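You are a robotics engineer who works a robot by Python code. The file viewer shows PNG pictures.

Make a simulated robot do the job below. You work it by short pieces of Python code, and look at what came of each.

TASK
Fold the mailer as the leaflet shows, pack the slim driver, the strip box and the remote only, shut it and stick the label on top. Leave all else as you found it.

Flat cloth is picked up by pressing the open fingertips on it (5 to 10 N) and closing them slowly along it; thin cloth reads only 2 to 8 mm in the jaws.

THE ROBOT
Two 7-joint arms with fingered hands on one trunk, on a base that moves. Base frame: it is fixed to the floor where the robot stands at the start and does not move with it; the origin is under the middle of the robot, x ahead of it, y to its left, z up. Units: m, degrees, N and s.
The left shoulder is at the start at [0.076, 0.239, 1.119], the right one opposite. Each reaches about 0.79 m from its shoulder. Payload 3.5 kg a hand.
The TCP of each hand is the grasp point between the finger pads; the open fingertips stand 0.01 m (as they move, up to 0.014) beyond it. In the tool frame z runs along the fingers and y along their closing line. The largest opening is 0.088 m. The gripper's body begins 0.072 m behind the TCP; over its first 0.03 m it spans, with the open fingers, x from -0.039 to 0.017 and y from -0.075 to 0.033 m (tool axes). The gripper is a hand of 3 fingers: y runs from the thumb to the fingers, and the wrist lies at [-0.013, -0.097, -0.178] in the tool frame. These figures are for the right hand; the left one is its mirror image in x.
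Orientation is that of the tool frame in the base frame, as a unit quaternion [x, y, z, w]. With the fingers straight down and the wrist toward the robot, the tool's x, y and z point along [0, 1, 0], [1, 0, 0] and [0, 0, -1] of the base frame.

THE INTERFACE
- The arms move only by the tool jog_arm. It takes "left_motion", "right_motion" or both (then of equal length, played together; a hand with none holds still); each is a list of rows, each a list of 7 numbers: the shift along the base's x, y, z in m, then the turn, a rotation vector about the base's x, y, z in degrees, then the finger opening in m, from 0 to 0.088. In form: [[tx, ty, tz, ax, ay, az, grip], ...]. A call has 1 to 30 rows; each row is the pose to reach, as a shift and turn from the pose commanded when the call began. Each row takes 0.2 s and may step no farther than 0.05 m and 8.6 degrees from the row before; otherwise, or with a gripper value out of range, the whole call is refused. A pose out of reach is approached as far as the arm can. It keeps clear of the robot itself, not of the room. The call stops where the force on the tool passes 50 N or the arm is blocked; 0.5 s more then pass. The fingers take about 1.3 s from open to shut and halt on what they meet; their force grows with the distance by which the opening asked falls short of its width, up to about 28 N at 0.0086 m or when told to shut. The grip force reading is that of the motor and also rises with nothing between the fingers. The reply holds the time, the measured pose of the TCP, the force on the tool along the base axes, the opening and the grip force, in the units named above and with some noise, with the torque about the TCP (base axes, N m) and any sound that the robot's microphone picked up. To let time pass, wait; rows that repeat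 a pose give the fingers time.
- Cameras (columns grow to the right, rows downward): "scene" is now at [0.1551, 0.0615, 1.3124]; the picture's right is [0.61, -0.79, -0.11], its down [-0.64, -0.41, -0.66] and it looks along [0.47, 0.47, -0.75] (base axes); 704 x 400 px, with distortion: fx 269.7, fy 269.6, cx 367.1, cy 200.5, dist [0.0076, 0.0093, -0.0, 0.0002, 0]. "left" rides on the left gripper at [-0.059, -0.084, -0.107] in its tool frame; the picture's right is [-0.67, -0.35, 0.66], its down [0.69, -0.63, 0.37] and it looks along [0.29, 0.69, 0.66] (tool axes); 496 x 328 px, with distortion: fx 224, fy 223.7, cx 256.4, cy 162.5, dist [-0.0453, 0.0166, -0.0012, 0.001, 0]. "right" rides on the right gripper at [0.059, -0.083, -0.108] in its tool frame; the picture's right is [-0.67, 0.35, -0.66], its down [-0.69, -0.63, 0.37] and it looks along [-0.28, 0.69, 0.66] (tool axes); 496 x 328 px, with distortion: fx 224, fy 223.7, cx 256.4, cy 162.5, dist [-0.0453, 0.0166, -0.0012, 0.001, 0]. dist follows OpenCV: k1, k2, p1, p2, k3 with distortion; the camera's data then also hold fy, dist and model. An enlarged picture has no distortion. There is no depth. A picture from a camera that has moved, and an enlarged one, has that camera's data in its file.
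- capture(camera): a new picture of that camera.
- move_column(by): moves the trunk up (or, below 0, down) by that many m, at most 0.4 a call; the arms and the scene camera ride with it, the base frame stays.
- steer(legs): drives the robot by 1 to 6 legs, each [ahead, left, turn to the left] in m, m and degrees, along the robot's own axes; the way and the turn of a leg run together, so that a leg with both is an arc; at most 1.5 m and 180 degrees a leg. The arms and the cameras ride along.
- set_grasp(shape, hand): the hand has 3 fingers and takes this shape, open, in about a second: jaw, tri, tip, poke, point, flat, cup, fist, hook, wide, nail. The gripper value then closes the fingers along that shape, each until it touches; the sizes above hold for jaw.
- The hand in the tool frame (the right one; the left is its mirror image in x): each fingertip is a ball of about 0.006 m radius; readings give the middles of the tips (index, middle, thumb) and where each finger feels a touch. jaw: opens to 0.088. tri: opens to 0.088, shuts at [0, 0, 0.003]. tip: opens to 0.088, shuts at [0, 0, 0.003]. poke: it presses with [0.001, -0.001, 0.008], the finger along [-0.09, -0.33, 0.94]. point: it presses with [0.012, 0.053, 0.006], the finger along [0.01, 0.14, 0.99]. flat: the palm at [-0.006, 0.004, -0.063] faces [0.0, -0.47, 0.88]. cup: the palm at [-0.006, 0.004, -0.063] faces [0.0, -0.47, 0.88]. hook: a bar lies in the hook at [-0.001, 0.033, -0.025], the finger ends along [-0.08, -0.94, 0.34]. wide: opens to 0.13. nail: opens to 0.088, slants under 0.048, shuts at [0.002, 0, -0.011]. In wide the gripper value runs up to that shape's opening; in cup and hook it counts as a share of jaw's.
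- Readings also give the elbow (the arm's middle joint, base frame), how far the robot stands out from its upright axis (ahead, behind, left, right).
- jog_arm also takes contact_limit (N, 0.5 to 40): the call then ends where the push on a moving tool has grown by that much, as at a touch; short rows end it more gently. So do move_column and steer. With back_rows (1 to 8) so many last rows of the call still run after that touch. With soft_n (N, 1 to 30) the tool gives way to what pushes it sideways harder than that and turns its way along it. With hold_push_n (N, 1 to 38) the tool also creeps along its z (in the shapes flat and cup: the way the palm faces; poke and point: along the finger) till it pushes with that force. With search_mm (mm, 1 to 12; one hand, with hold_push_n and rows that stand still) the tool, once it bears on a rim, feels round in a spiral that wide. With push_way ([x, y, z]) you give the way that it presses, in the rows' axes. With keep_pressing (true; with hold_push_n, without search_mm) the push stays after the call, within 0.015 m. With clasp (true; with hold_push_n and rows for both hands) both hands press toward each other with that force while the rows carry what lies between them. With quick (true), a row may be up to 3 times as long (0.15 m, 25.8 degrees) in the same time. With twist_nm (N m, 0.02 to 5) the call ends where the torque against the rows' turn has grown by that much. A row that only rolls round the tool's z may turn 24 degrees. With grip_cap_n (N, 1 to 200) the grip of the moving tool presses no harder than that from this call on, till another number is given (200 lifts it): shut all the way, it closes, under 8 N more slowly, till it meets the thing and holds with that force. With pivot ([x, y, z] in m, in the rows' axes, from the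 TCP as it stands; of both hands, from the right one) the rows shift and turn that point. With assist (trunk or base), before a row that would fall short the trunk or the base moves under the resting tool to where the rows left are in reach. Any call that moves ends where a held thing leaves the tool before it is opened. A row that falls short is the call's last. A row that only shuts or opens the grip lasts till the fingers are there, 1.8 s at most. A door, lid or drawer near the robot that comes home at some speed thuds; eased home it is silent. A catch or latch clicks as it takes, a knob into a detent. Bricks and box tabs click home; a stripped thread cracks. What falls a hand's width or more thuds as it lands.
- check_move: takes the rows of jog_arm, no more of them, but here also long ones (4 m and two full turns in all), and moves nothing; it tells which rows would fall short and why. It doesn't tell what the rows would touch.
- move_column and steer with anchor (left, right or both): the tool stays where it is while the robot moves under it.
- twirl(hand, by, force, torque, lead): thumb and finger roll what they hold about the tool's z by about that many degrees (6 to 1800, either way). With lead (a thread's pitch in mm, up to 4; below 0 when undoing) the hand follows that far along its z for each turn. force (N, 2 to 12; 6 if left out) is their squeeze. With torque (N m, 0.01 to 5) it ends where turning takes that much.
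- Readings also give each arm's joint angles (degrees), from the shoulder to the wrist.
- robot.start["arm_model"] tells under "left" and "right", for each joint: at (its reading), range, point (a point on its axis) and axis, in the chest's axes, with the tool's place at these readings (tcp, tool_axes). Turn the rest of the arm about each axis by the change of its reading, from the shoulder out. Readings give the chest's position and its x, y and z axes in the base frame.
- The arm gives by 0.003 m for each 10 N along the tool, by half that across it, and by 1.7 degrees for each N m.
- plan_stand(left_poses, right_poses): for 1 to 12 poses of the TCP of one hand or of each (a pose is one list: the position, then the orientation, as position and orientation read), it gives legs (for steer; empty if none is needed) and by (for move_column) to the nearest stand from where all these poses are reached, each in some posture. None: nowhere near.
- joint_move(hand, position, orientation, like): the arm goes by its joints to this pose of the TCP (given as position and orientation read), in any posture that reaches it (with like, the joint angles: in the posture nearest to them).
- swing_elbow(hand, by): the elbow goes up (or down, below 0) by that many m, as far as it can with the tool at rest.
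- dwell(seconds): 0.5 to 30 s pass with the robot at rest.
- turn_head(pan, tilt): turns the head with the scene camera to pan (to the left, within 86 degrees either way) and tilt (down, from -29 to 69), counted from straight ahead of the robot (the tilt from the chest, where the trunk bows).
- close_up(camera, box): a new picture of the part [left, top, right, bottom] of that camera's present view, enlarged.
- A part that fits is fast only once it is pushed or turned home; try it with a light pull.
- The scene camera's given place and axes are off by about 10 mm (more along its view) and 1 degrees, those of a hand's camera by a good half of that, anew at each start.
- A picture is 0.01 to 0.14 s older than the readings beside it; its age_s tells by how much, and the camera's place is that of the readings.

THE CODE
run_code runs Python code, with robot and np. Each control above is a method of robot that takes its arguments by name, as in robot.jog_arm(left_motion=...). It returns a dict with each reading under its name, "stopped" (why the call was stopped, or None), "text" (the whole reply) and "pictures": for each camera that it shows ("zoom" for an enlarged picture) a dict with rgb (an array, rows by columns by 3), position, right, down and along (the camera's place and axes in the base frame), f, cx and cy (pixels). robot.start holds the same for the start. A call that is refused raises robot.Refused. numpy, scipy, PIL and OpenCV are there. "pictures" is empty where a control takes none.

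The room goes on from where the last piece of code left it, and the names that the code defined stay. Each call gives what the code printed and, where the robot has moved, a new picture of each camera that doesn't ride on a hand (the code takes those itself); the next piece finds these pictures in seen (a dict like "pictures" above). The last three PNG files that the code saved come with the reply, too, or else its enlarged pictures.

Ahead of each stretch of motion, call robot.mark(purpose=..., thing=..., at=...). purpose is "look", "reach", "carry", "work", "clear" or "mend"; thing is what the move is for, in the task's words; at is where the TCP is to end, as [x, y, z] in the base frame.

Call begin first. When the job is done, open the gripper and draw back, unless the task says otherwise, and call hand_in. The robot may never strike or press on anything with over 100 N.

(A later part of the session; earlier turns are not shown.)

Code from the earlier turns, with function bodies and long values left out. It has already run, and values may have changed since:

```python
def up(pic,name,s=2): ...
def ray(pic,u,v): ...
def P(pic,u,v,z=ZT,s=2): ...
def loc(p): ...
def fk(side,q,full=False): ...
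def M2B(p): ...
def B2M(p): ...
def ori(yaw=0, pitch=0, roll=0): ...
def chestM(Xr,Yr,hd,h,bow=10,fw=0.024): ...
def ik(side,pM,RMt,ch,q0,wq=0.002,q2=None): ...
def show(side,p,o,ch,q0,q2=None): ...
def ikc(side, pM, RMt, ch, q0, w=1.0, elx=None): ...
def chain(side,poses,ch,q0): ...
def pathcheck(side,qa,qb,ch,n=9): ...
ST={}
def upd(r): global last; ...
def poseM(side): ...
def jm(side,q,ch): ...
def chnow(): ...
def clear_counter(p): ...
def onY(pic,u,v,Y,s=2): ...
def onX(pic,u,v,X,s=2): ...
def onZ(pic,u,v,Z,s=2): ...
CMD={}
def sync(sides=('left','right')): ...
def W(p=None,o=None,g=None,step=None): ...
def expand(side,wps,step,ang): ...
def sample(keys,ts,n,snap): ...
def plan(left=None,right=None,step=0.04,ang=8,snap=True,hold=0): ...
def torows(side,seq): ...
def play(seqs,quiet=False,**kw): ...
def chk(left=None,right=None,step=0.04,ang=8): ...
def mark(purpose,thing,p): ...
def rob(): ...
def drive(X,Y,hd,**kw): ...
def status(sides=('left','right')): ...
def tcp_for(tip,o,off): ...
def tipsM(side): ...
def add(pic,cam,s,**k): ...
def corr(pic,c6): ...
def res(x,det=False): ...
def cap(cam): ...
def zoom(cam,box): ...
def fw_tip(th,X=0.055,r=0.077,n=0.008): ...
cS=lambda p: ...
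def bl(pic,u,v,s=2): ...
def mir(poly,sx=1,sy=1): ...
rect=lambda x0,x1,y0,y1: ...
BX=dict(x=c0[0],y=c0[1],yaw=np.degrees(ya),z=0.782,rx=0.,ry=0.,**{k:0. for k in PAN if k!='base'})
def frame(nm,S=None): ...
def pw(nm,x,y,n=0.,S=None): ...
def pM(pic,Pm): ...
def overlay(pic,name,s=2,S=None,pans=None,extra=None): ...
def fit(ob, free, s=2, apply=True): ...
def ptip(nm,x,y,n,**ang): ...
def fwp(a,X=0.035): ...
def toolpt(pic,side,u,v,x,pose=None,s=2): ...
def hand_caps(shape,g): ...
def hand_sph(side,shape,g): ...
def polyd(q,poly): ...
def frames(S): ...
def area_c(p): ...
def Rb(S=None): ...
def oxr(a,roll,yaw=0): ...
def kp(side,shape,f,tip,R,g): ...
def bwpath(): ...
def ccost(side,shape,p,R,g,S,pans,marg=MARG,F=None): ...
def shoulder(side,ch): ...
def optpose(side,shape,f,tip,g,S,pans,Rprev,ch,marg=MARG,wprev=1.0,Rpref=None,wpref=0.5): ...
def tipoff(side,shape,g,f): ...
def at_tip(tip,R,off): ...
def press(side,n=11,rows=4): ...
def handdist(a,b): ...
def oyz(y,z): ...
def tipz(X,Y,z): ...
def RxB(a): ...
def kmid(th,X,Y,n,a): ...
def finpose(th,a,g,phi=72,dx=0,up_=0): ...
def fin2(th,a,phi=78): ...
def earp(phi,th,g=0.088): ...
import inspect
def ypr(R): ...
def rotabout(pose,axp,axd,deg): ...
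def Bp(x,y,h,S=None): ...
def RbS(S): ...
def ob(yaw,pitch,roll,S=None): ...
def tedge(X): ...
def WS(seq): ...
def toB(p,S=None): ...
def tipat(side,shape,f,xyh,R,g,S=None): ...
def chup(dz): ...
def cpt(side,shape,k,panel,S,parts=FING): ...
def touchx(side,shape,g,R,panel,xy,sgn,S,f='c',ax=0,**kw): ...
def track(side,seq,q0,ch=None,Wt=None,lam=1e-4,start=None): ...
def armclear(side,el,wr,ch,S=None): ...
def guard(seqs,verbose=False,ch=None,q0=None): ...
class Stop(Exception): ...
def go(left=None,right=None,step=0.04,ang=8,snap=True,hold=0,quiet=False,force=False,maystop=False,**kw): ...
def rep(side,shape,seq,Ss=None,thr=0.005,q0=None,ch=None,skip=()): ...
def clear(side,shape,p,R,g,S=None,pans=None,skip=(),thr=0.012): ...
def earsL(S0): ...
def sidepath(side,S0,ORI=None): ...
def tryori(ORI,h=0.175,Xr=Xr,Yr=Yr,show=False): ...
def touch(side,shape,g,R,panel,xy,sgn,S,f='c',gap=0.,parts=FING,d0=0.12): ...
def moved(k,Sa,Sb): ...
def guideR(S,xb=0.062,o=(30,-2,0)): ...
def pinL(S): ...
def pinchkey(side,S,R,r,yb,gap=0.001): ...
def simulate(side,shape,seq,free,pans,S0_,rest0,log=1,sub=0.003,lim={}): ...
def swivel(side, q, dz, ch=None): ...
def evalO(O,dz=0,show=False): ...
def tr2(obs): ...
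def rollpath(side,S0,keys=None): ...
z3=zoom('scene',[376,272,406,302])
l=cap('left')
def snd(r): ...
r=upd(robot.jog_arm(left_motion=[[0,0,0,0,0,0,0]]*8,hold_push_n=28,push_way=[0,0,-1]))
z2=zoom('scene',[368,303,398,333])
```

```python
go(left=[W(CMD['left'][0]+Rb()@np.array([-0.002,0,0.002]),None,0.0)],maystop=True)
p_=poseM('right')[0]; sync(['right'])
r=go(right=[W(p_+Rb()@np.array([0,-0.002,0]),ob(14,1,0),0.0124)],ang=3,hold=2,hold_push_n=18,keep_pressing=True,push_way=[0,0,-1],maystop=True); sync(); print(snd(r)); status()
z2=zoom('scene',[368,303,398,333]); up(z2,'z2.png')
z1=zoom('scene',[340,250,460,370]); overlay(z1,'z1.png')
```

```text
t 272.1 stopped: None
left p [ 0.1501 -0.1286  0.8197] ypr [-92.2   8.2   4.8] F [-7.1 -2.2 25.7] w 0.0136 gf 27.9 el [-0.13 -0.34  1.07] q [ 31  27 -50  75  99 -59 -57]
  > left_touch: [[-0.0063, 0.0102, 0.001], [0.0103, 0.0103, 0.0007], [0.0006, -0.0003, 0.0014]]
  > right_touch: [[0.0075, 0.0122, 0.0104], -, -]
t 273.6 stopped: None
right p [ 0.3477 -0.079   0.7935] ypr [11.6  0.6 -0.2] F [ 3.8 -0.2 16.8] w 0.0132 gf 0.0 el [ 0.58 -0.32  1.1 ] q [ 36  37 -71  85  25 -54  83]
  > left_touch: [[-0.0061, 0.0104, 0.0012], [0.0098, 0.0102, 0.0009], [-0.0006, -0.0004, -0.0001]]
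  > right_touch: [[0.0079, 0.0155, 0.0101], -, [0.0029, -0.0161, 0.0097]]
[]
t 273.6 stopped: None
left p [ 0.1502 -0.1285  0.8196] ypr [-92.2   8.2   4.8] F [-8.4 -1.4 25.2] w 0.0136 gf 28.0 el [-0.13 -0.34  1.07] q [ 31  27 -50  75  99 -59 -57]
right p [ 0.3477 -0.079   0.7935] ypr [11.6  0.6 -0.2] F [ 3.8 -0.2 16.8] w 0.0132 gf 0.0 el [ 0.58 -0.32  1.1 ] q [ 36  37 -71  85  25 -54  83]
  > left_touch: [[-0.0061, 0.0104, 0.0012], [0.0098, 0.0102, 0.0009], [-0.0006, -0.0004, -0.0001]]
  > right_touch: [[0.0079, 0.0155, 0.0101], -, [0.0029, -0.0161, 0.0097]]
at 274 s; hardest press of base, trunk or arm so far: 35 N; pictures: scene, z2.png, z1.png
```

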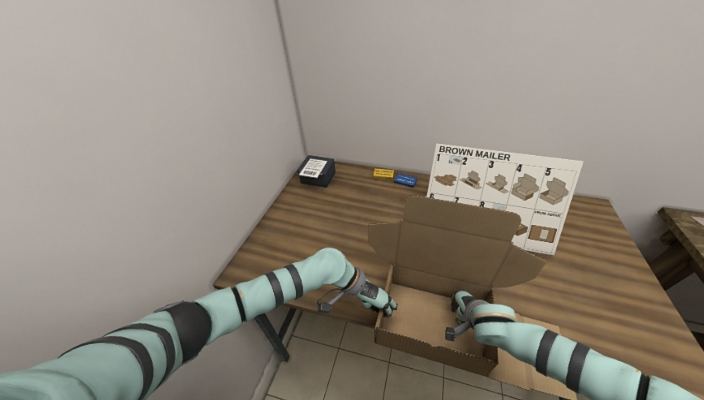

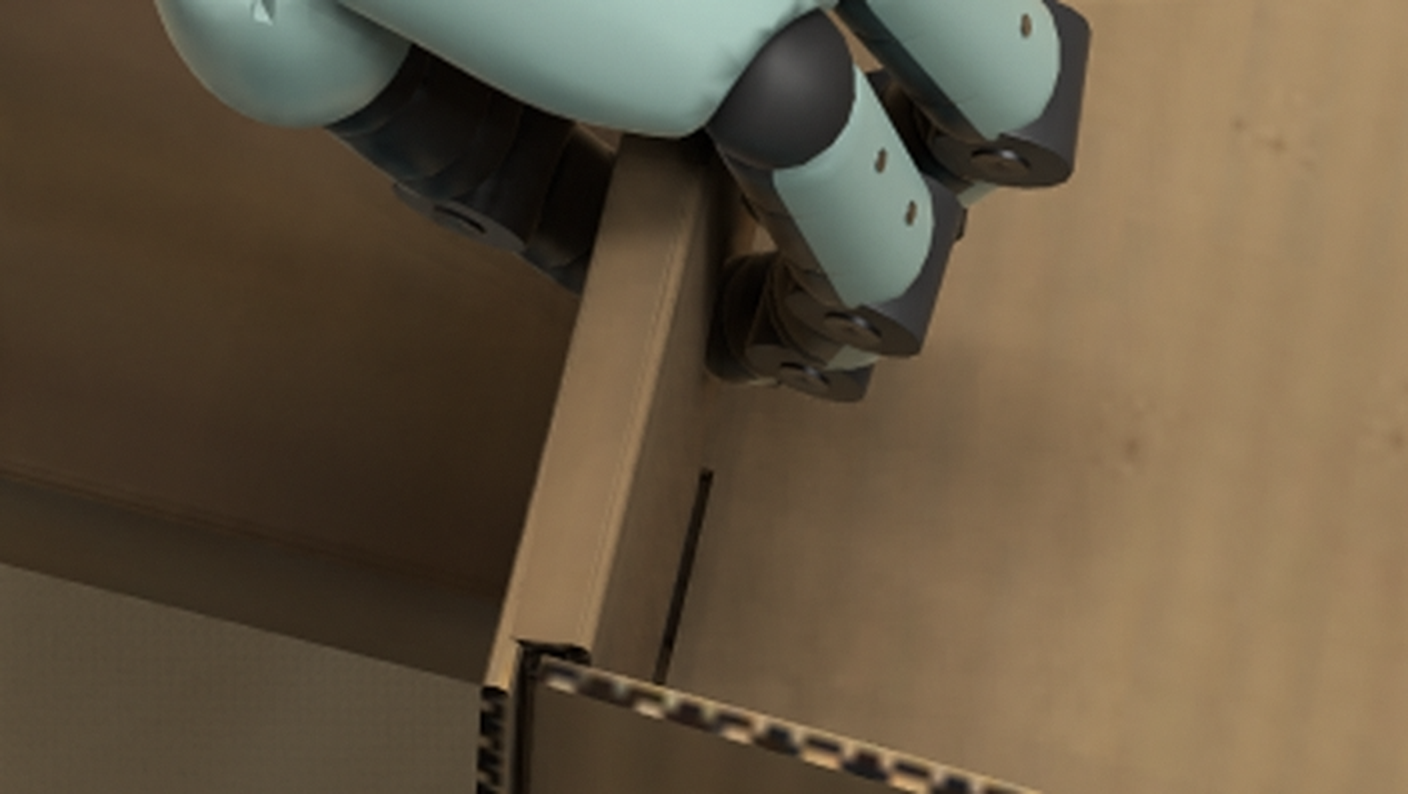

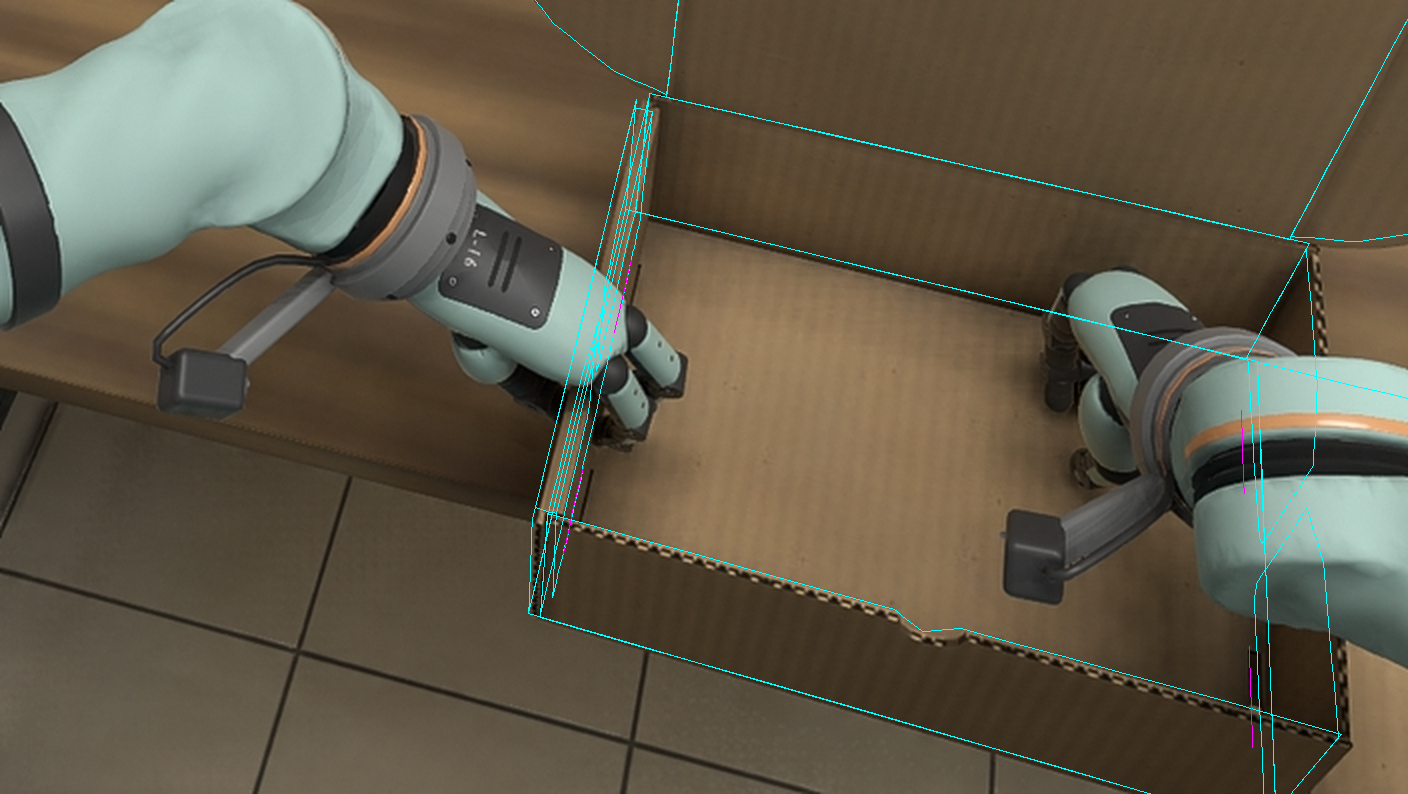

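```python
def go(left=None,right=None,step=0.04,ang=8,snap=True,hold=0,quiet=False,force=False,maystop=False,**kw):
    seqs=plan(left,right,step,ang,snap,hold)
    if not guard(seqs) and not force: raise Stop('guard')
    r=play(seqs,quiet,**kw)
    x=[l_ for l_ in snd(r) if not l_.startswith('stopped')]
    if x: print('  !!',x)
    if r['stopped']:
        sync()
        if not maystop: raise Stop(r['stopped'])
    for s in seqs:
        d=poseM(s)[0]-CMD[s][0]
        if np.linalg.norm(ST[s+'_force'])<2.0 and np.linalg.norm(d)>0.003:
            print('  resync',s,d.round(4)); CMD[s]=(poseM(s)[0],CMD[s][1],CMD[s][2])
    return r
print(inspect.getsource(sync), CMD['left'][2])
go(left=[W(CMD['left'][0]+Rb()@np.array([-0.001,0,0.008]),None,0.0),W(None,None,0.02)],hold=4,maystop=True)
z2=zoom('scene',[368,303,398,333]); up(z2,'z2.png')
z1=zoom('scene',[340,180,560,370]); overlay(z1,'z1.png')
```

```text
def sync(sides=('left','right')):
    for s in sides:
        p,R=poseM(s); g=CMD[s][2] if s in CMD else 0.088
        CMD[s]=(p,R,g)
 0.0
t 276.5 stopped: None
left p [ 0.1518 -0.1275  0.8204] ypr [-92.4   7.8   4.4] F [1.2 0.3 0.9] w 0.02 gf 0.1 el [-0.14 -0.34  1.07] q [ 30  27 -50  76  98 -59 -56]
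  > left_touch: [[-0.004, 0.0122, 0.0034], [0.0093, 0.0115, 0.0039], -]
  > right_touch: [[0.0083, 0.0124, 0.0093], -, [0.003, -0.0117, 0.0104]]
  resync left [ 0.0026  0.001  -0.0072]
at 276 s; hardest press of base, trunk or arm so far: 35 N; pictures: scene, z2.png, z1.png
```

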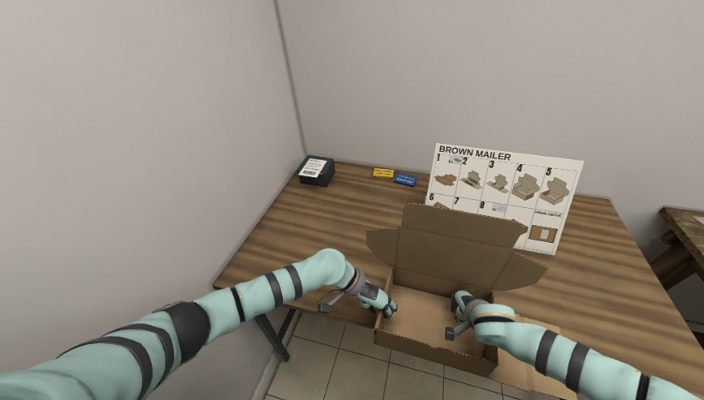

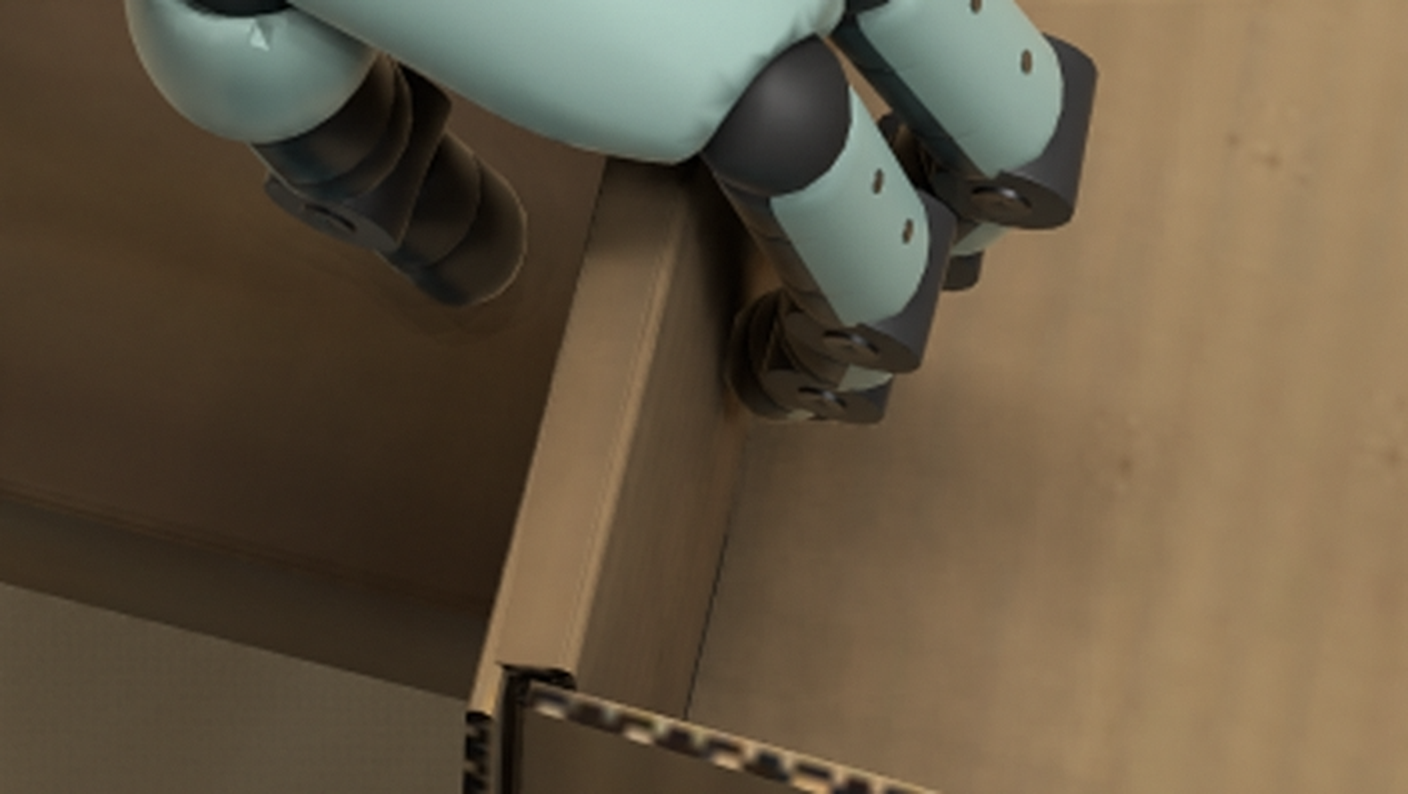

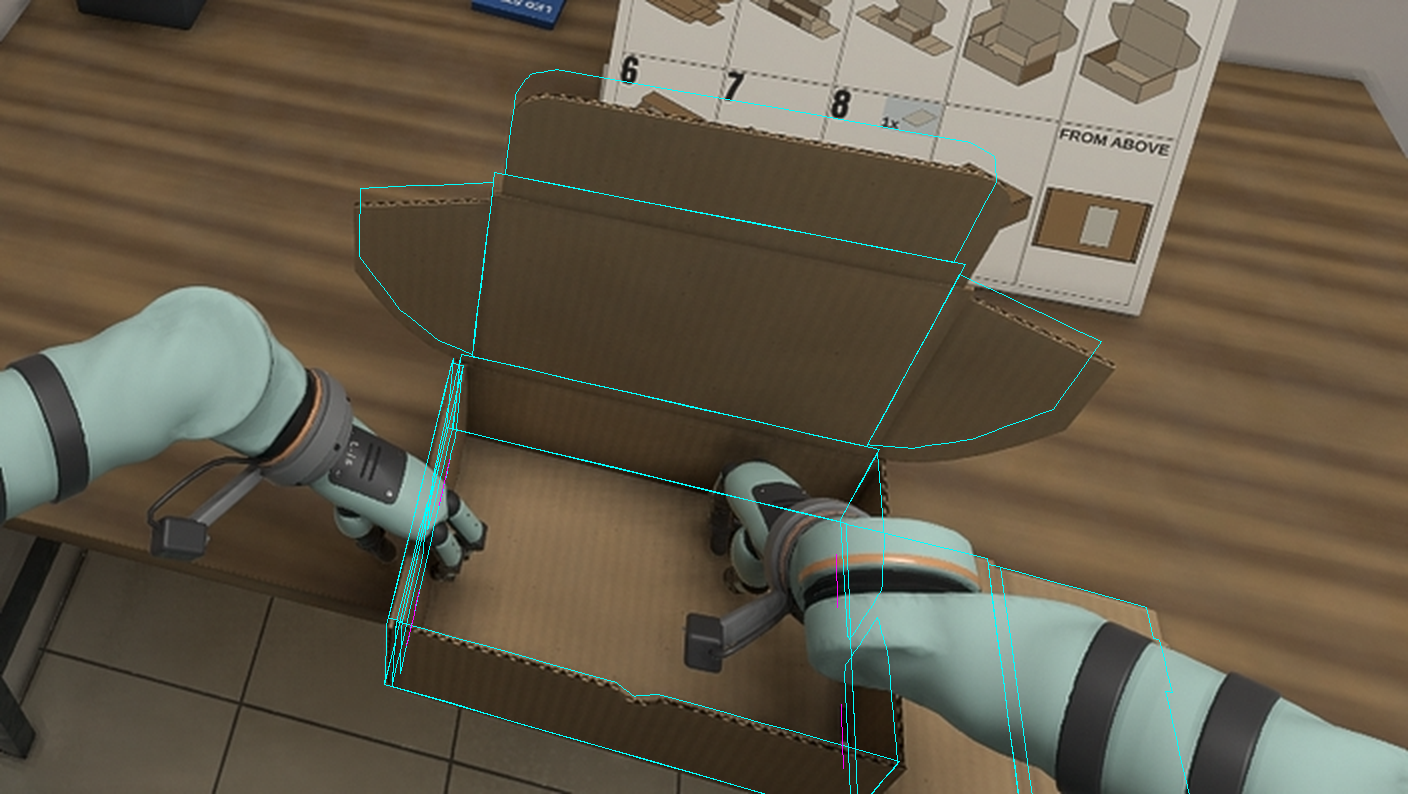

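```python
BX['bw']=90.7; BX['x']+=0.002; BX['y']-=0.001
r=go(left=[W(np.array([0.1545,-0.1280,0.8265]),None,0.0)],hold=3,maystop=True)
r=upd(robot.jog_arm(left_motion=[[0,0,0,0,0,0,0]]*9,hold_push_n=30,push_way=[0,0,-1])); sync(['left']); status(); print(snd(r))
z2=zoom('scene',[368,303,398,333]); up(z2,'z2.png')
```

```text
t 277.8 stopped: None
left p [ 0.1518 -0.1296  0.824 ] ypr [-92.4   7.8   4.4] F [-4.2  0.4 -0.4] w 0.0111 gf 27.9 el [-0.14 -0.34  1.07] q [ 31  28 -50  76  98 -59 -55]
  > left_touch: [[-0.0051, 0.0077, 0.0022], [0.0087, 0.0079, 0.0009], [-0.0011, -0.0012, 0.0022]]
  > right_touch: [[0.0078, 0.0078, 0.0088], -, [0.0033, -0.0102, 0.0089]]
t 279.7 stopped: None
left p [ 0.1526 -0.1303  0.8221] ypr [-92.1   8.3   4.9] F [-8.3 -0.2 30.2] w 0.0095 gf 28.2 el [-0.13 -0.34  1.07] q [ 31  27 -50  75  99 -59 -57]
right p [ 0.347  -0.0792  0.7913] ypr [11.5  0.6 -0.1] F [ 0.9  1.6 17.7] w 0.0114 gf 1.5 el [ 0.58 -0.32  1.1 ] q [ 36  36 -71  84  25 -53  82]
  > left_touch: [[-0.0065, 0.008, 0.0023], [0.0094, 0.0091, 0.0009], [-0.0013, -0.0011, 0.0012]]
  > right_touch: [[0.0081, 0.008, 0.0087], [-0.0062, 0.0075, 0.0088], [0.0035, -0.0101, 0.0094]]
[]
at 280 s; hardest press of base, trunk or arm so far: 35 N; pictures: scene, z2.png
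```

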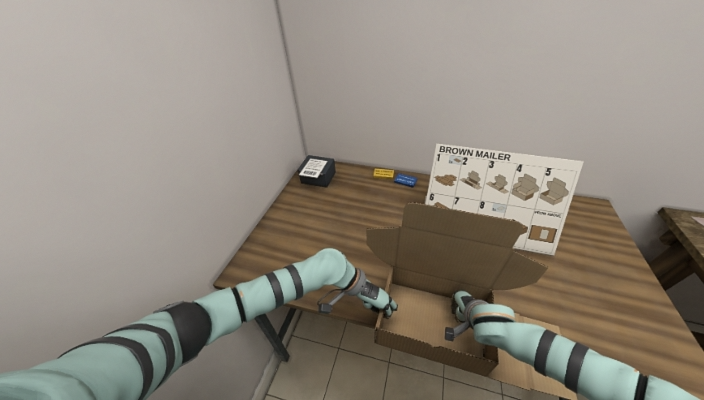

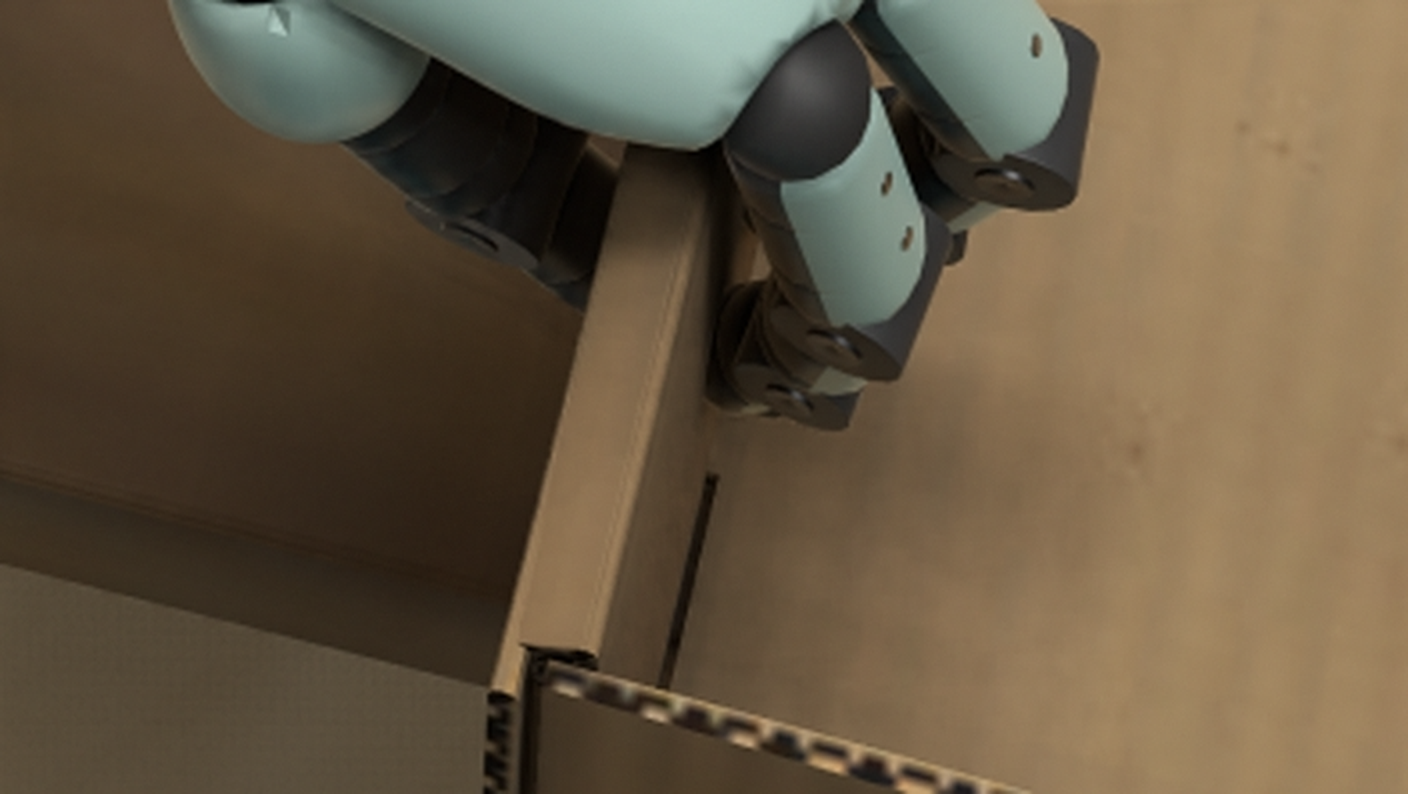

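```python
def onB(pic,u,v,ax,val,s=2,S=None):
    o,d=ray(pic,(u+.5)/s-.5,(v+.5)/s-.5); oM=B2M(o); dM=B2M(o+d)-oM; R,t=frame('base',S); ob_=R.T@(oM-t); db=R.T@dM
    return ob_+db*(val-ob_[ax])/db[ax]
z4=zoom('scene',[371,322,381,332]); up(z4,'z4.png')
for u,v in [(522,645),(590,653),(600,655),(490,690),(510,695)]: print(onB(z2,u,v,1,-0.0835).round(4))
for u,v in [(708,477),(718,479),(657,688)]: print('floor',onB(z2,u,v,2,0.0015).round(4))
zl=zoom('left',[250,60,330,130]); up(zl,'zl.png')
rr=cap('right'); up(rr,'r.png')
```

```text
[-0.133  -0.0835  0.0872]
[-0.127  -0.0835  0.0895]
[-0.1262 -0.0835  0.0897]
[-0.1357 -0.0835  0.0759]
[-0.1339 -0.0835  0.076 ]
floor [-0.1255 -0.029   0.0015]
floor [-0.1245 -0.0289  0.0015]
floor [-0.1258 -0.0502  0.0015]
at 280 s; hardest press of base, trunk or arm so far: 35 N; pictures: z4.png, zl.png, r.png
```

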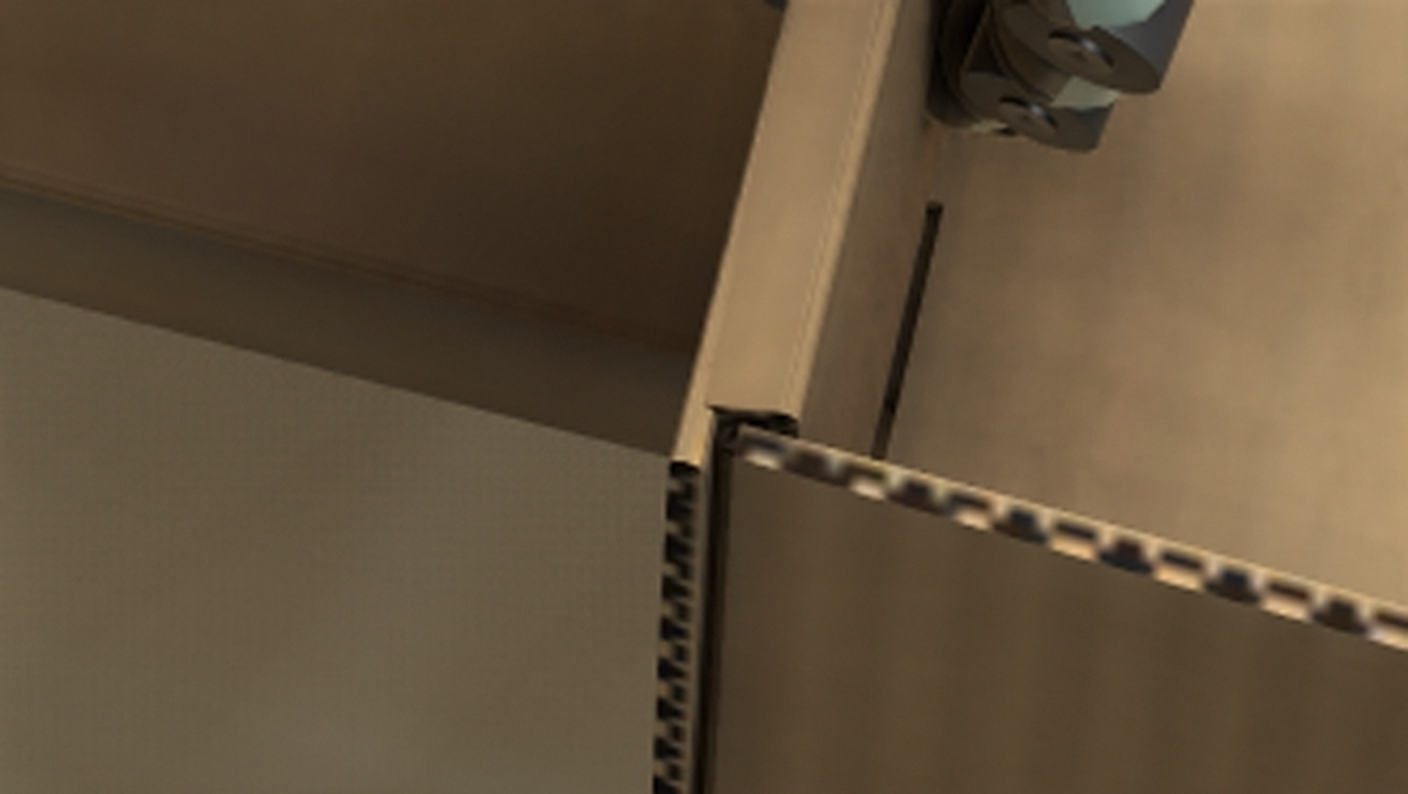

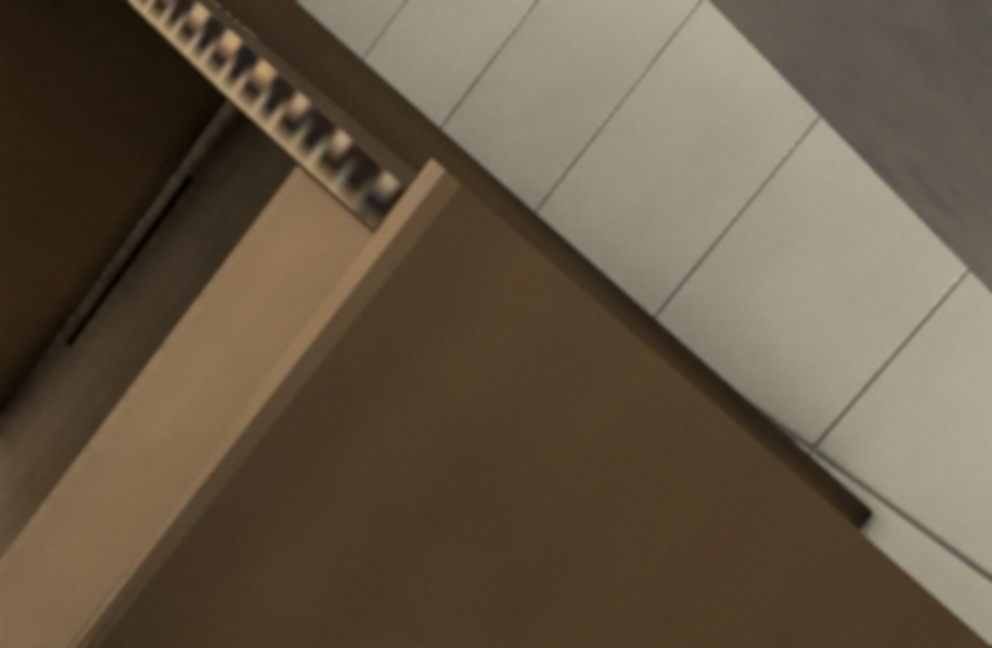

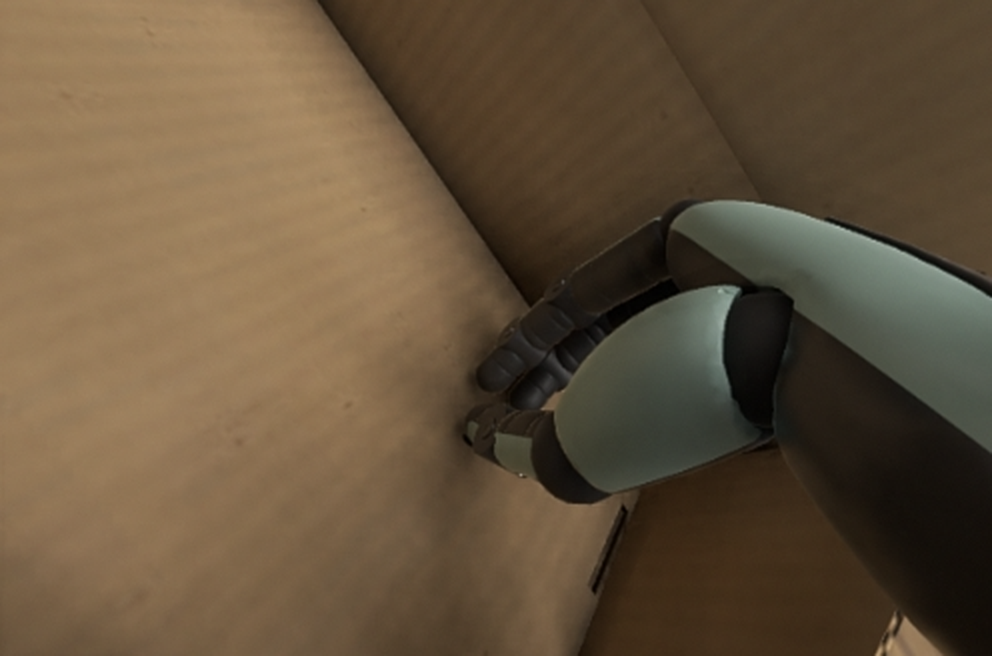

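```python
go(left=[W(CMD['left'][0]+Rb()@np.array([-0.002,0,0.009]),None,0.0),W(None,None,0.016)],hold=3,maystop=True)
print(toB(poseM('left')[0]))
Rp=ob(-90,12,2); pp=poseM('left')[0].copy(); pp[0]=0.1532; pp[2]=0.808
r=go(left=[W(pp,Rp,0.016)],step=0.003,ang=2,contact_limit=6,maystop=True)
print(toB(poseM('left')[0]))
z2=zoom('scene',[360,290,400,333]); up(z2,'z2.png'); l=cap('left'); up(l,'l.png')
```

```text
t 281.2 stopped: None
left p [ 0.1527 -0.1303  0.8194] ypr [-92.3   7.7   4.5] F [1.  0.5 0.3] w 0.0163 gf 0.1 el [-0.13 -0.34  1.07] q [ 30  27 -50  75  98 -59 -56]
  > left_touch: [[-0.0069, 0.0098, 0.0018], [0.008, 0.01, 0.0014], -]
  > right_touch: [[0.0076, 0.0085, 0.0097], [-0.0053, 0.0084, 0.0092], [0.0032, -0.0112, 0.0101]]
  resync left [ 0.002   0.     -0.0117]
[-0.1338 -0.025   0.0374]
t 283.0 stopped: stopped in row 4 (left hand): the force on the tool changed by as much as was asked; the commanded pose now lies on the row's line, as far along as the tool got
left p [ 0.1524 -0.1303  0.8094] ypr [-93.   10.9   1.5] F [ 1.  -0.7  1.7] w 0.0156 gf 7.9 el [-0.12 -0.34  1.07] q [ 31  25 -48  69 106 -62 -62]
  > left_touch: [[-0.0085, 0.0195, -0.0586], -, [-0.0014, -0.0019, 0.0024]]
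  > right_touch: [[0.008, 0.0082, 0.0091], [-0.0054, 0.0084, 0.0095], [0.0035, -0.0099, 0.0095]]
[-0.1341 -0.0251  0.0274]
at 283 s; hardest press of base, trunk or arm so far: 35 N; pictures: scene, z2.png, l.png
```

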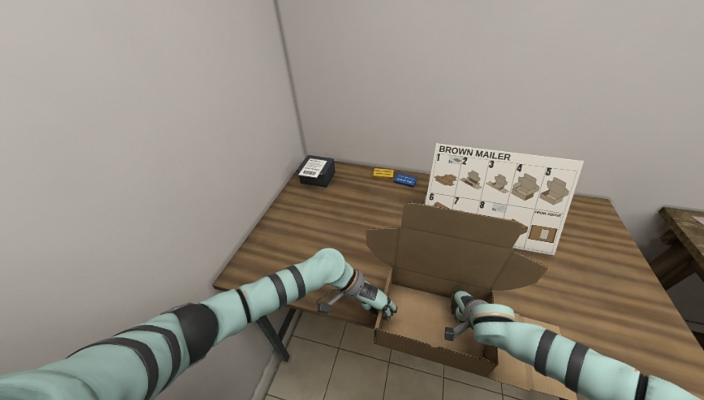

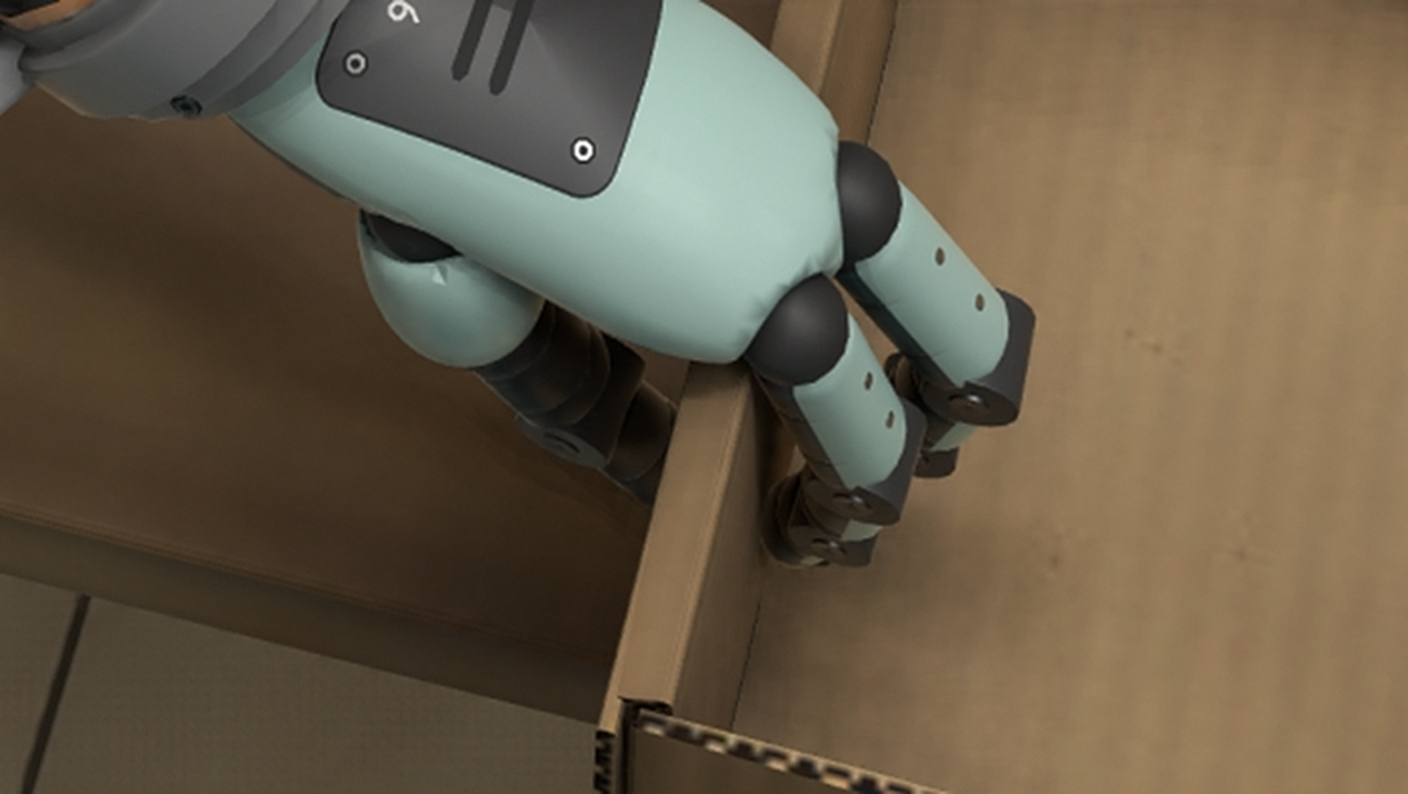

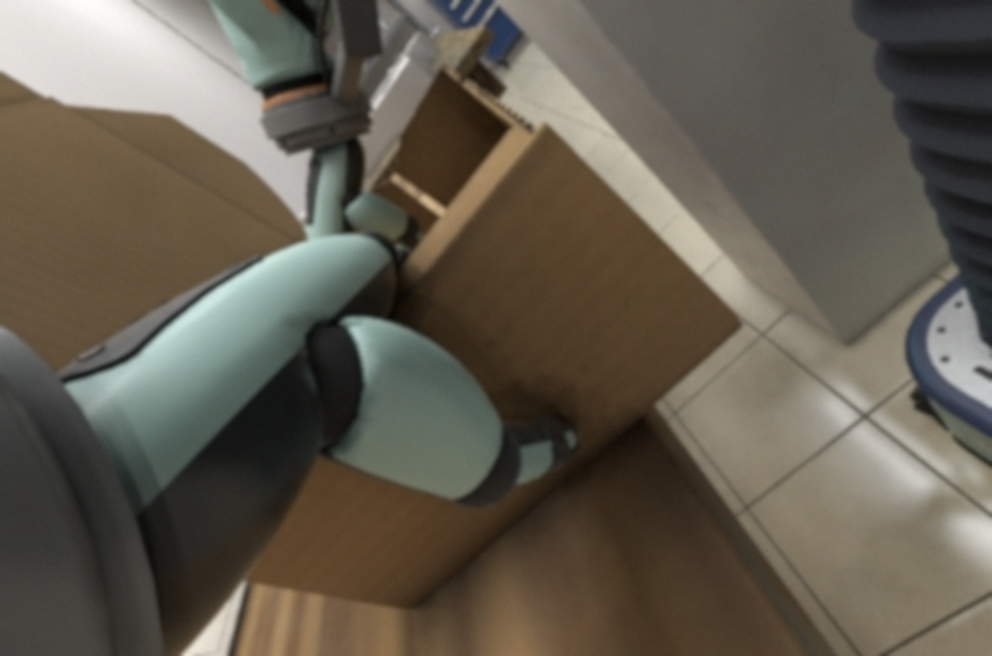

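```python
r=go(left=[W(CMD['left'][0]+[0,0,0.001],None,0.0)],hold=2,grip_cap_n=10,maystop=True)
z2=zoom('scene',[368,303,398,333]); up(z2,'z2a.png')
r=upd(robot.jog_arm(left_motion=[[0,0,0,0,0,0,0]]*9,hold_push_n=32,push_way=[0,0,-1])); sync(['left']); status(); print(snd(r))
z2=zoom('scene',[368,303,398,333]); up(z2,'z2.png')
```

```text
t 283.9 stopped: None
left p [ 0.1531 -0.1315  0.8103] ypr [-92.9  10.4   1.8] F [1.1 0.5 0.7] w 0.0122 gf 10.5 el [-0.13 -0.34  1.07] q [ 30  25 -48  70 105 -62 -62]
  > left_touch: [[-0.005, 0.0083, 0.0018], [0.009, 0.0085, 0.0009], [-0.001, -0.002, 0.0013]]
  > right_touch: [[0.0085, 0.0081, 0.0095], [-0.0057, 0.0079, 0.0092], [0.0024, -0.0108, 0.0086]]
t 285.9 stopped: None
left p [ 0.1531 -0.1308  0.808 ] ypr [-92.7  10.8   2. ] F [-3.  -1.8 32.3] w 0.0122 gf 10.1 el [-0.13 -0.34  1.06] q [ 31  24 -48  68 106 -62 -63]
right p [ 0.347  -0.0791  0.7912] ypr [11.6  0.6 -0.1] F [-0.1  1.7 17.2] w 0.0118 gf 0.4 el [ 0.58 -0.32  1.1 ] q [ 36  36 -71  84  25 -53  82]
  > left_touch: [[-0.0089, 0.0192, -0.06], [0.0095, 0.0072, 0.0006], [-0.001, -0.0021, 0.0028]]
  > right_touch: [[0.0079, 0.0085, 0.0092], [-0.0056, 0.0083, 0.0089], [0.0029, -0.0101, 0.0091]]
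[]
at 286 s; hardest press of base, trunk or arm so far: 35 N; pictures: scene, z2a.png, z2.png
```

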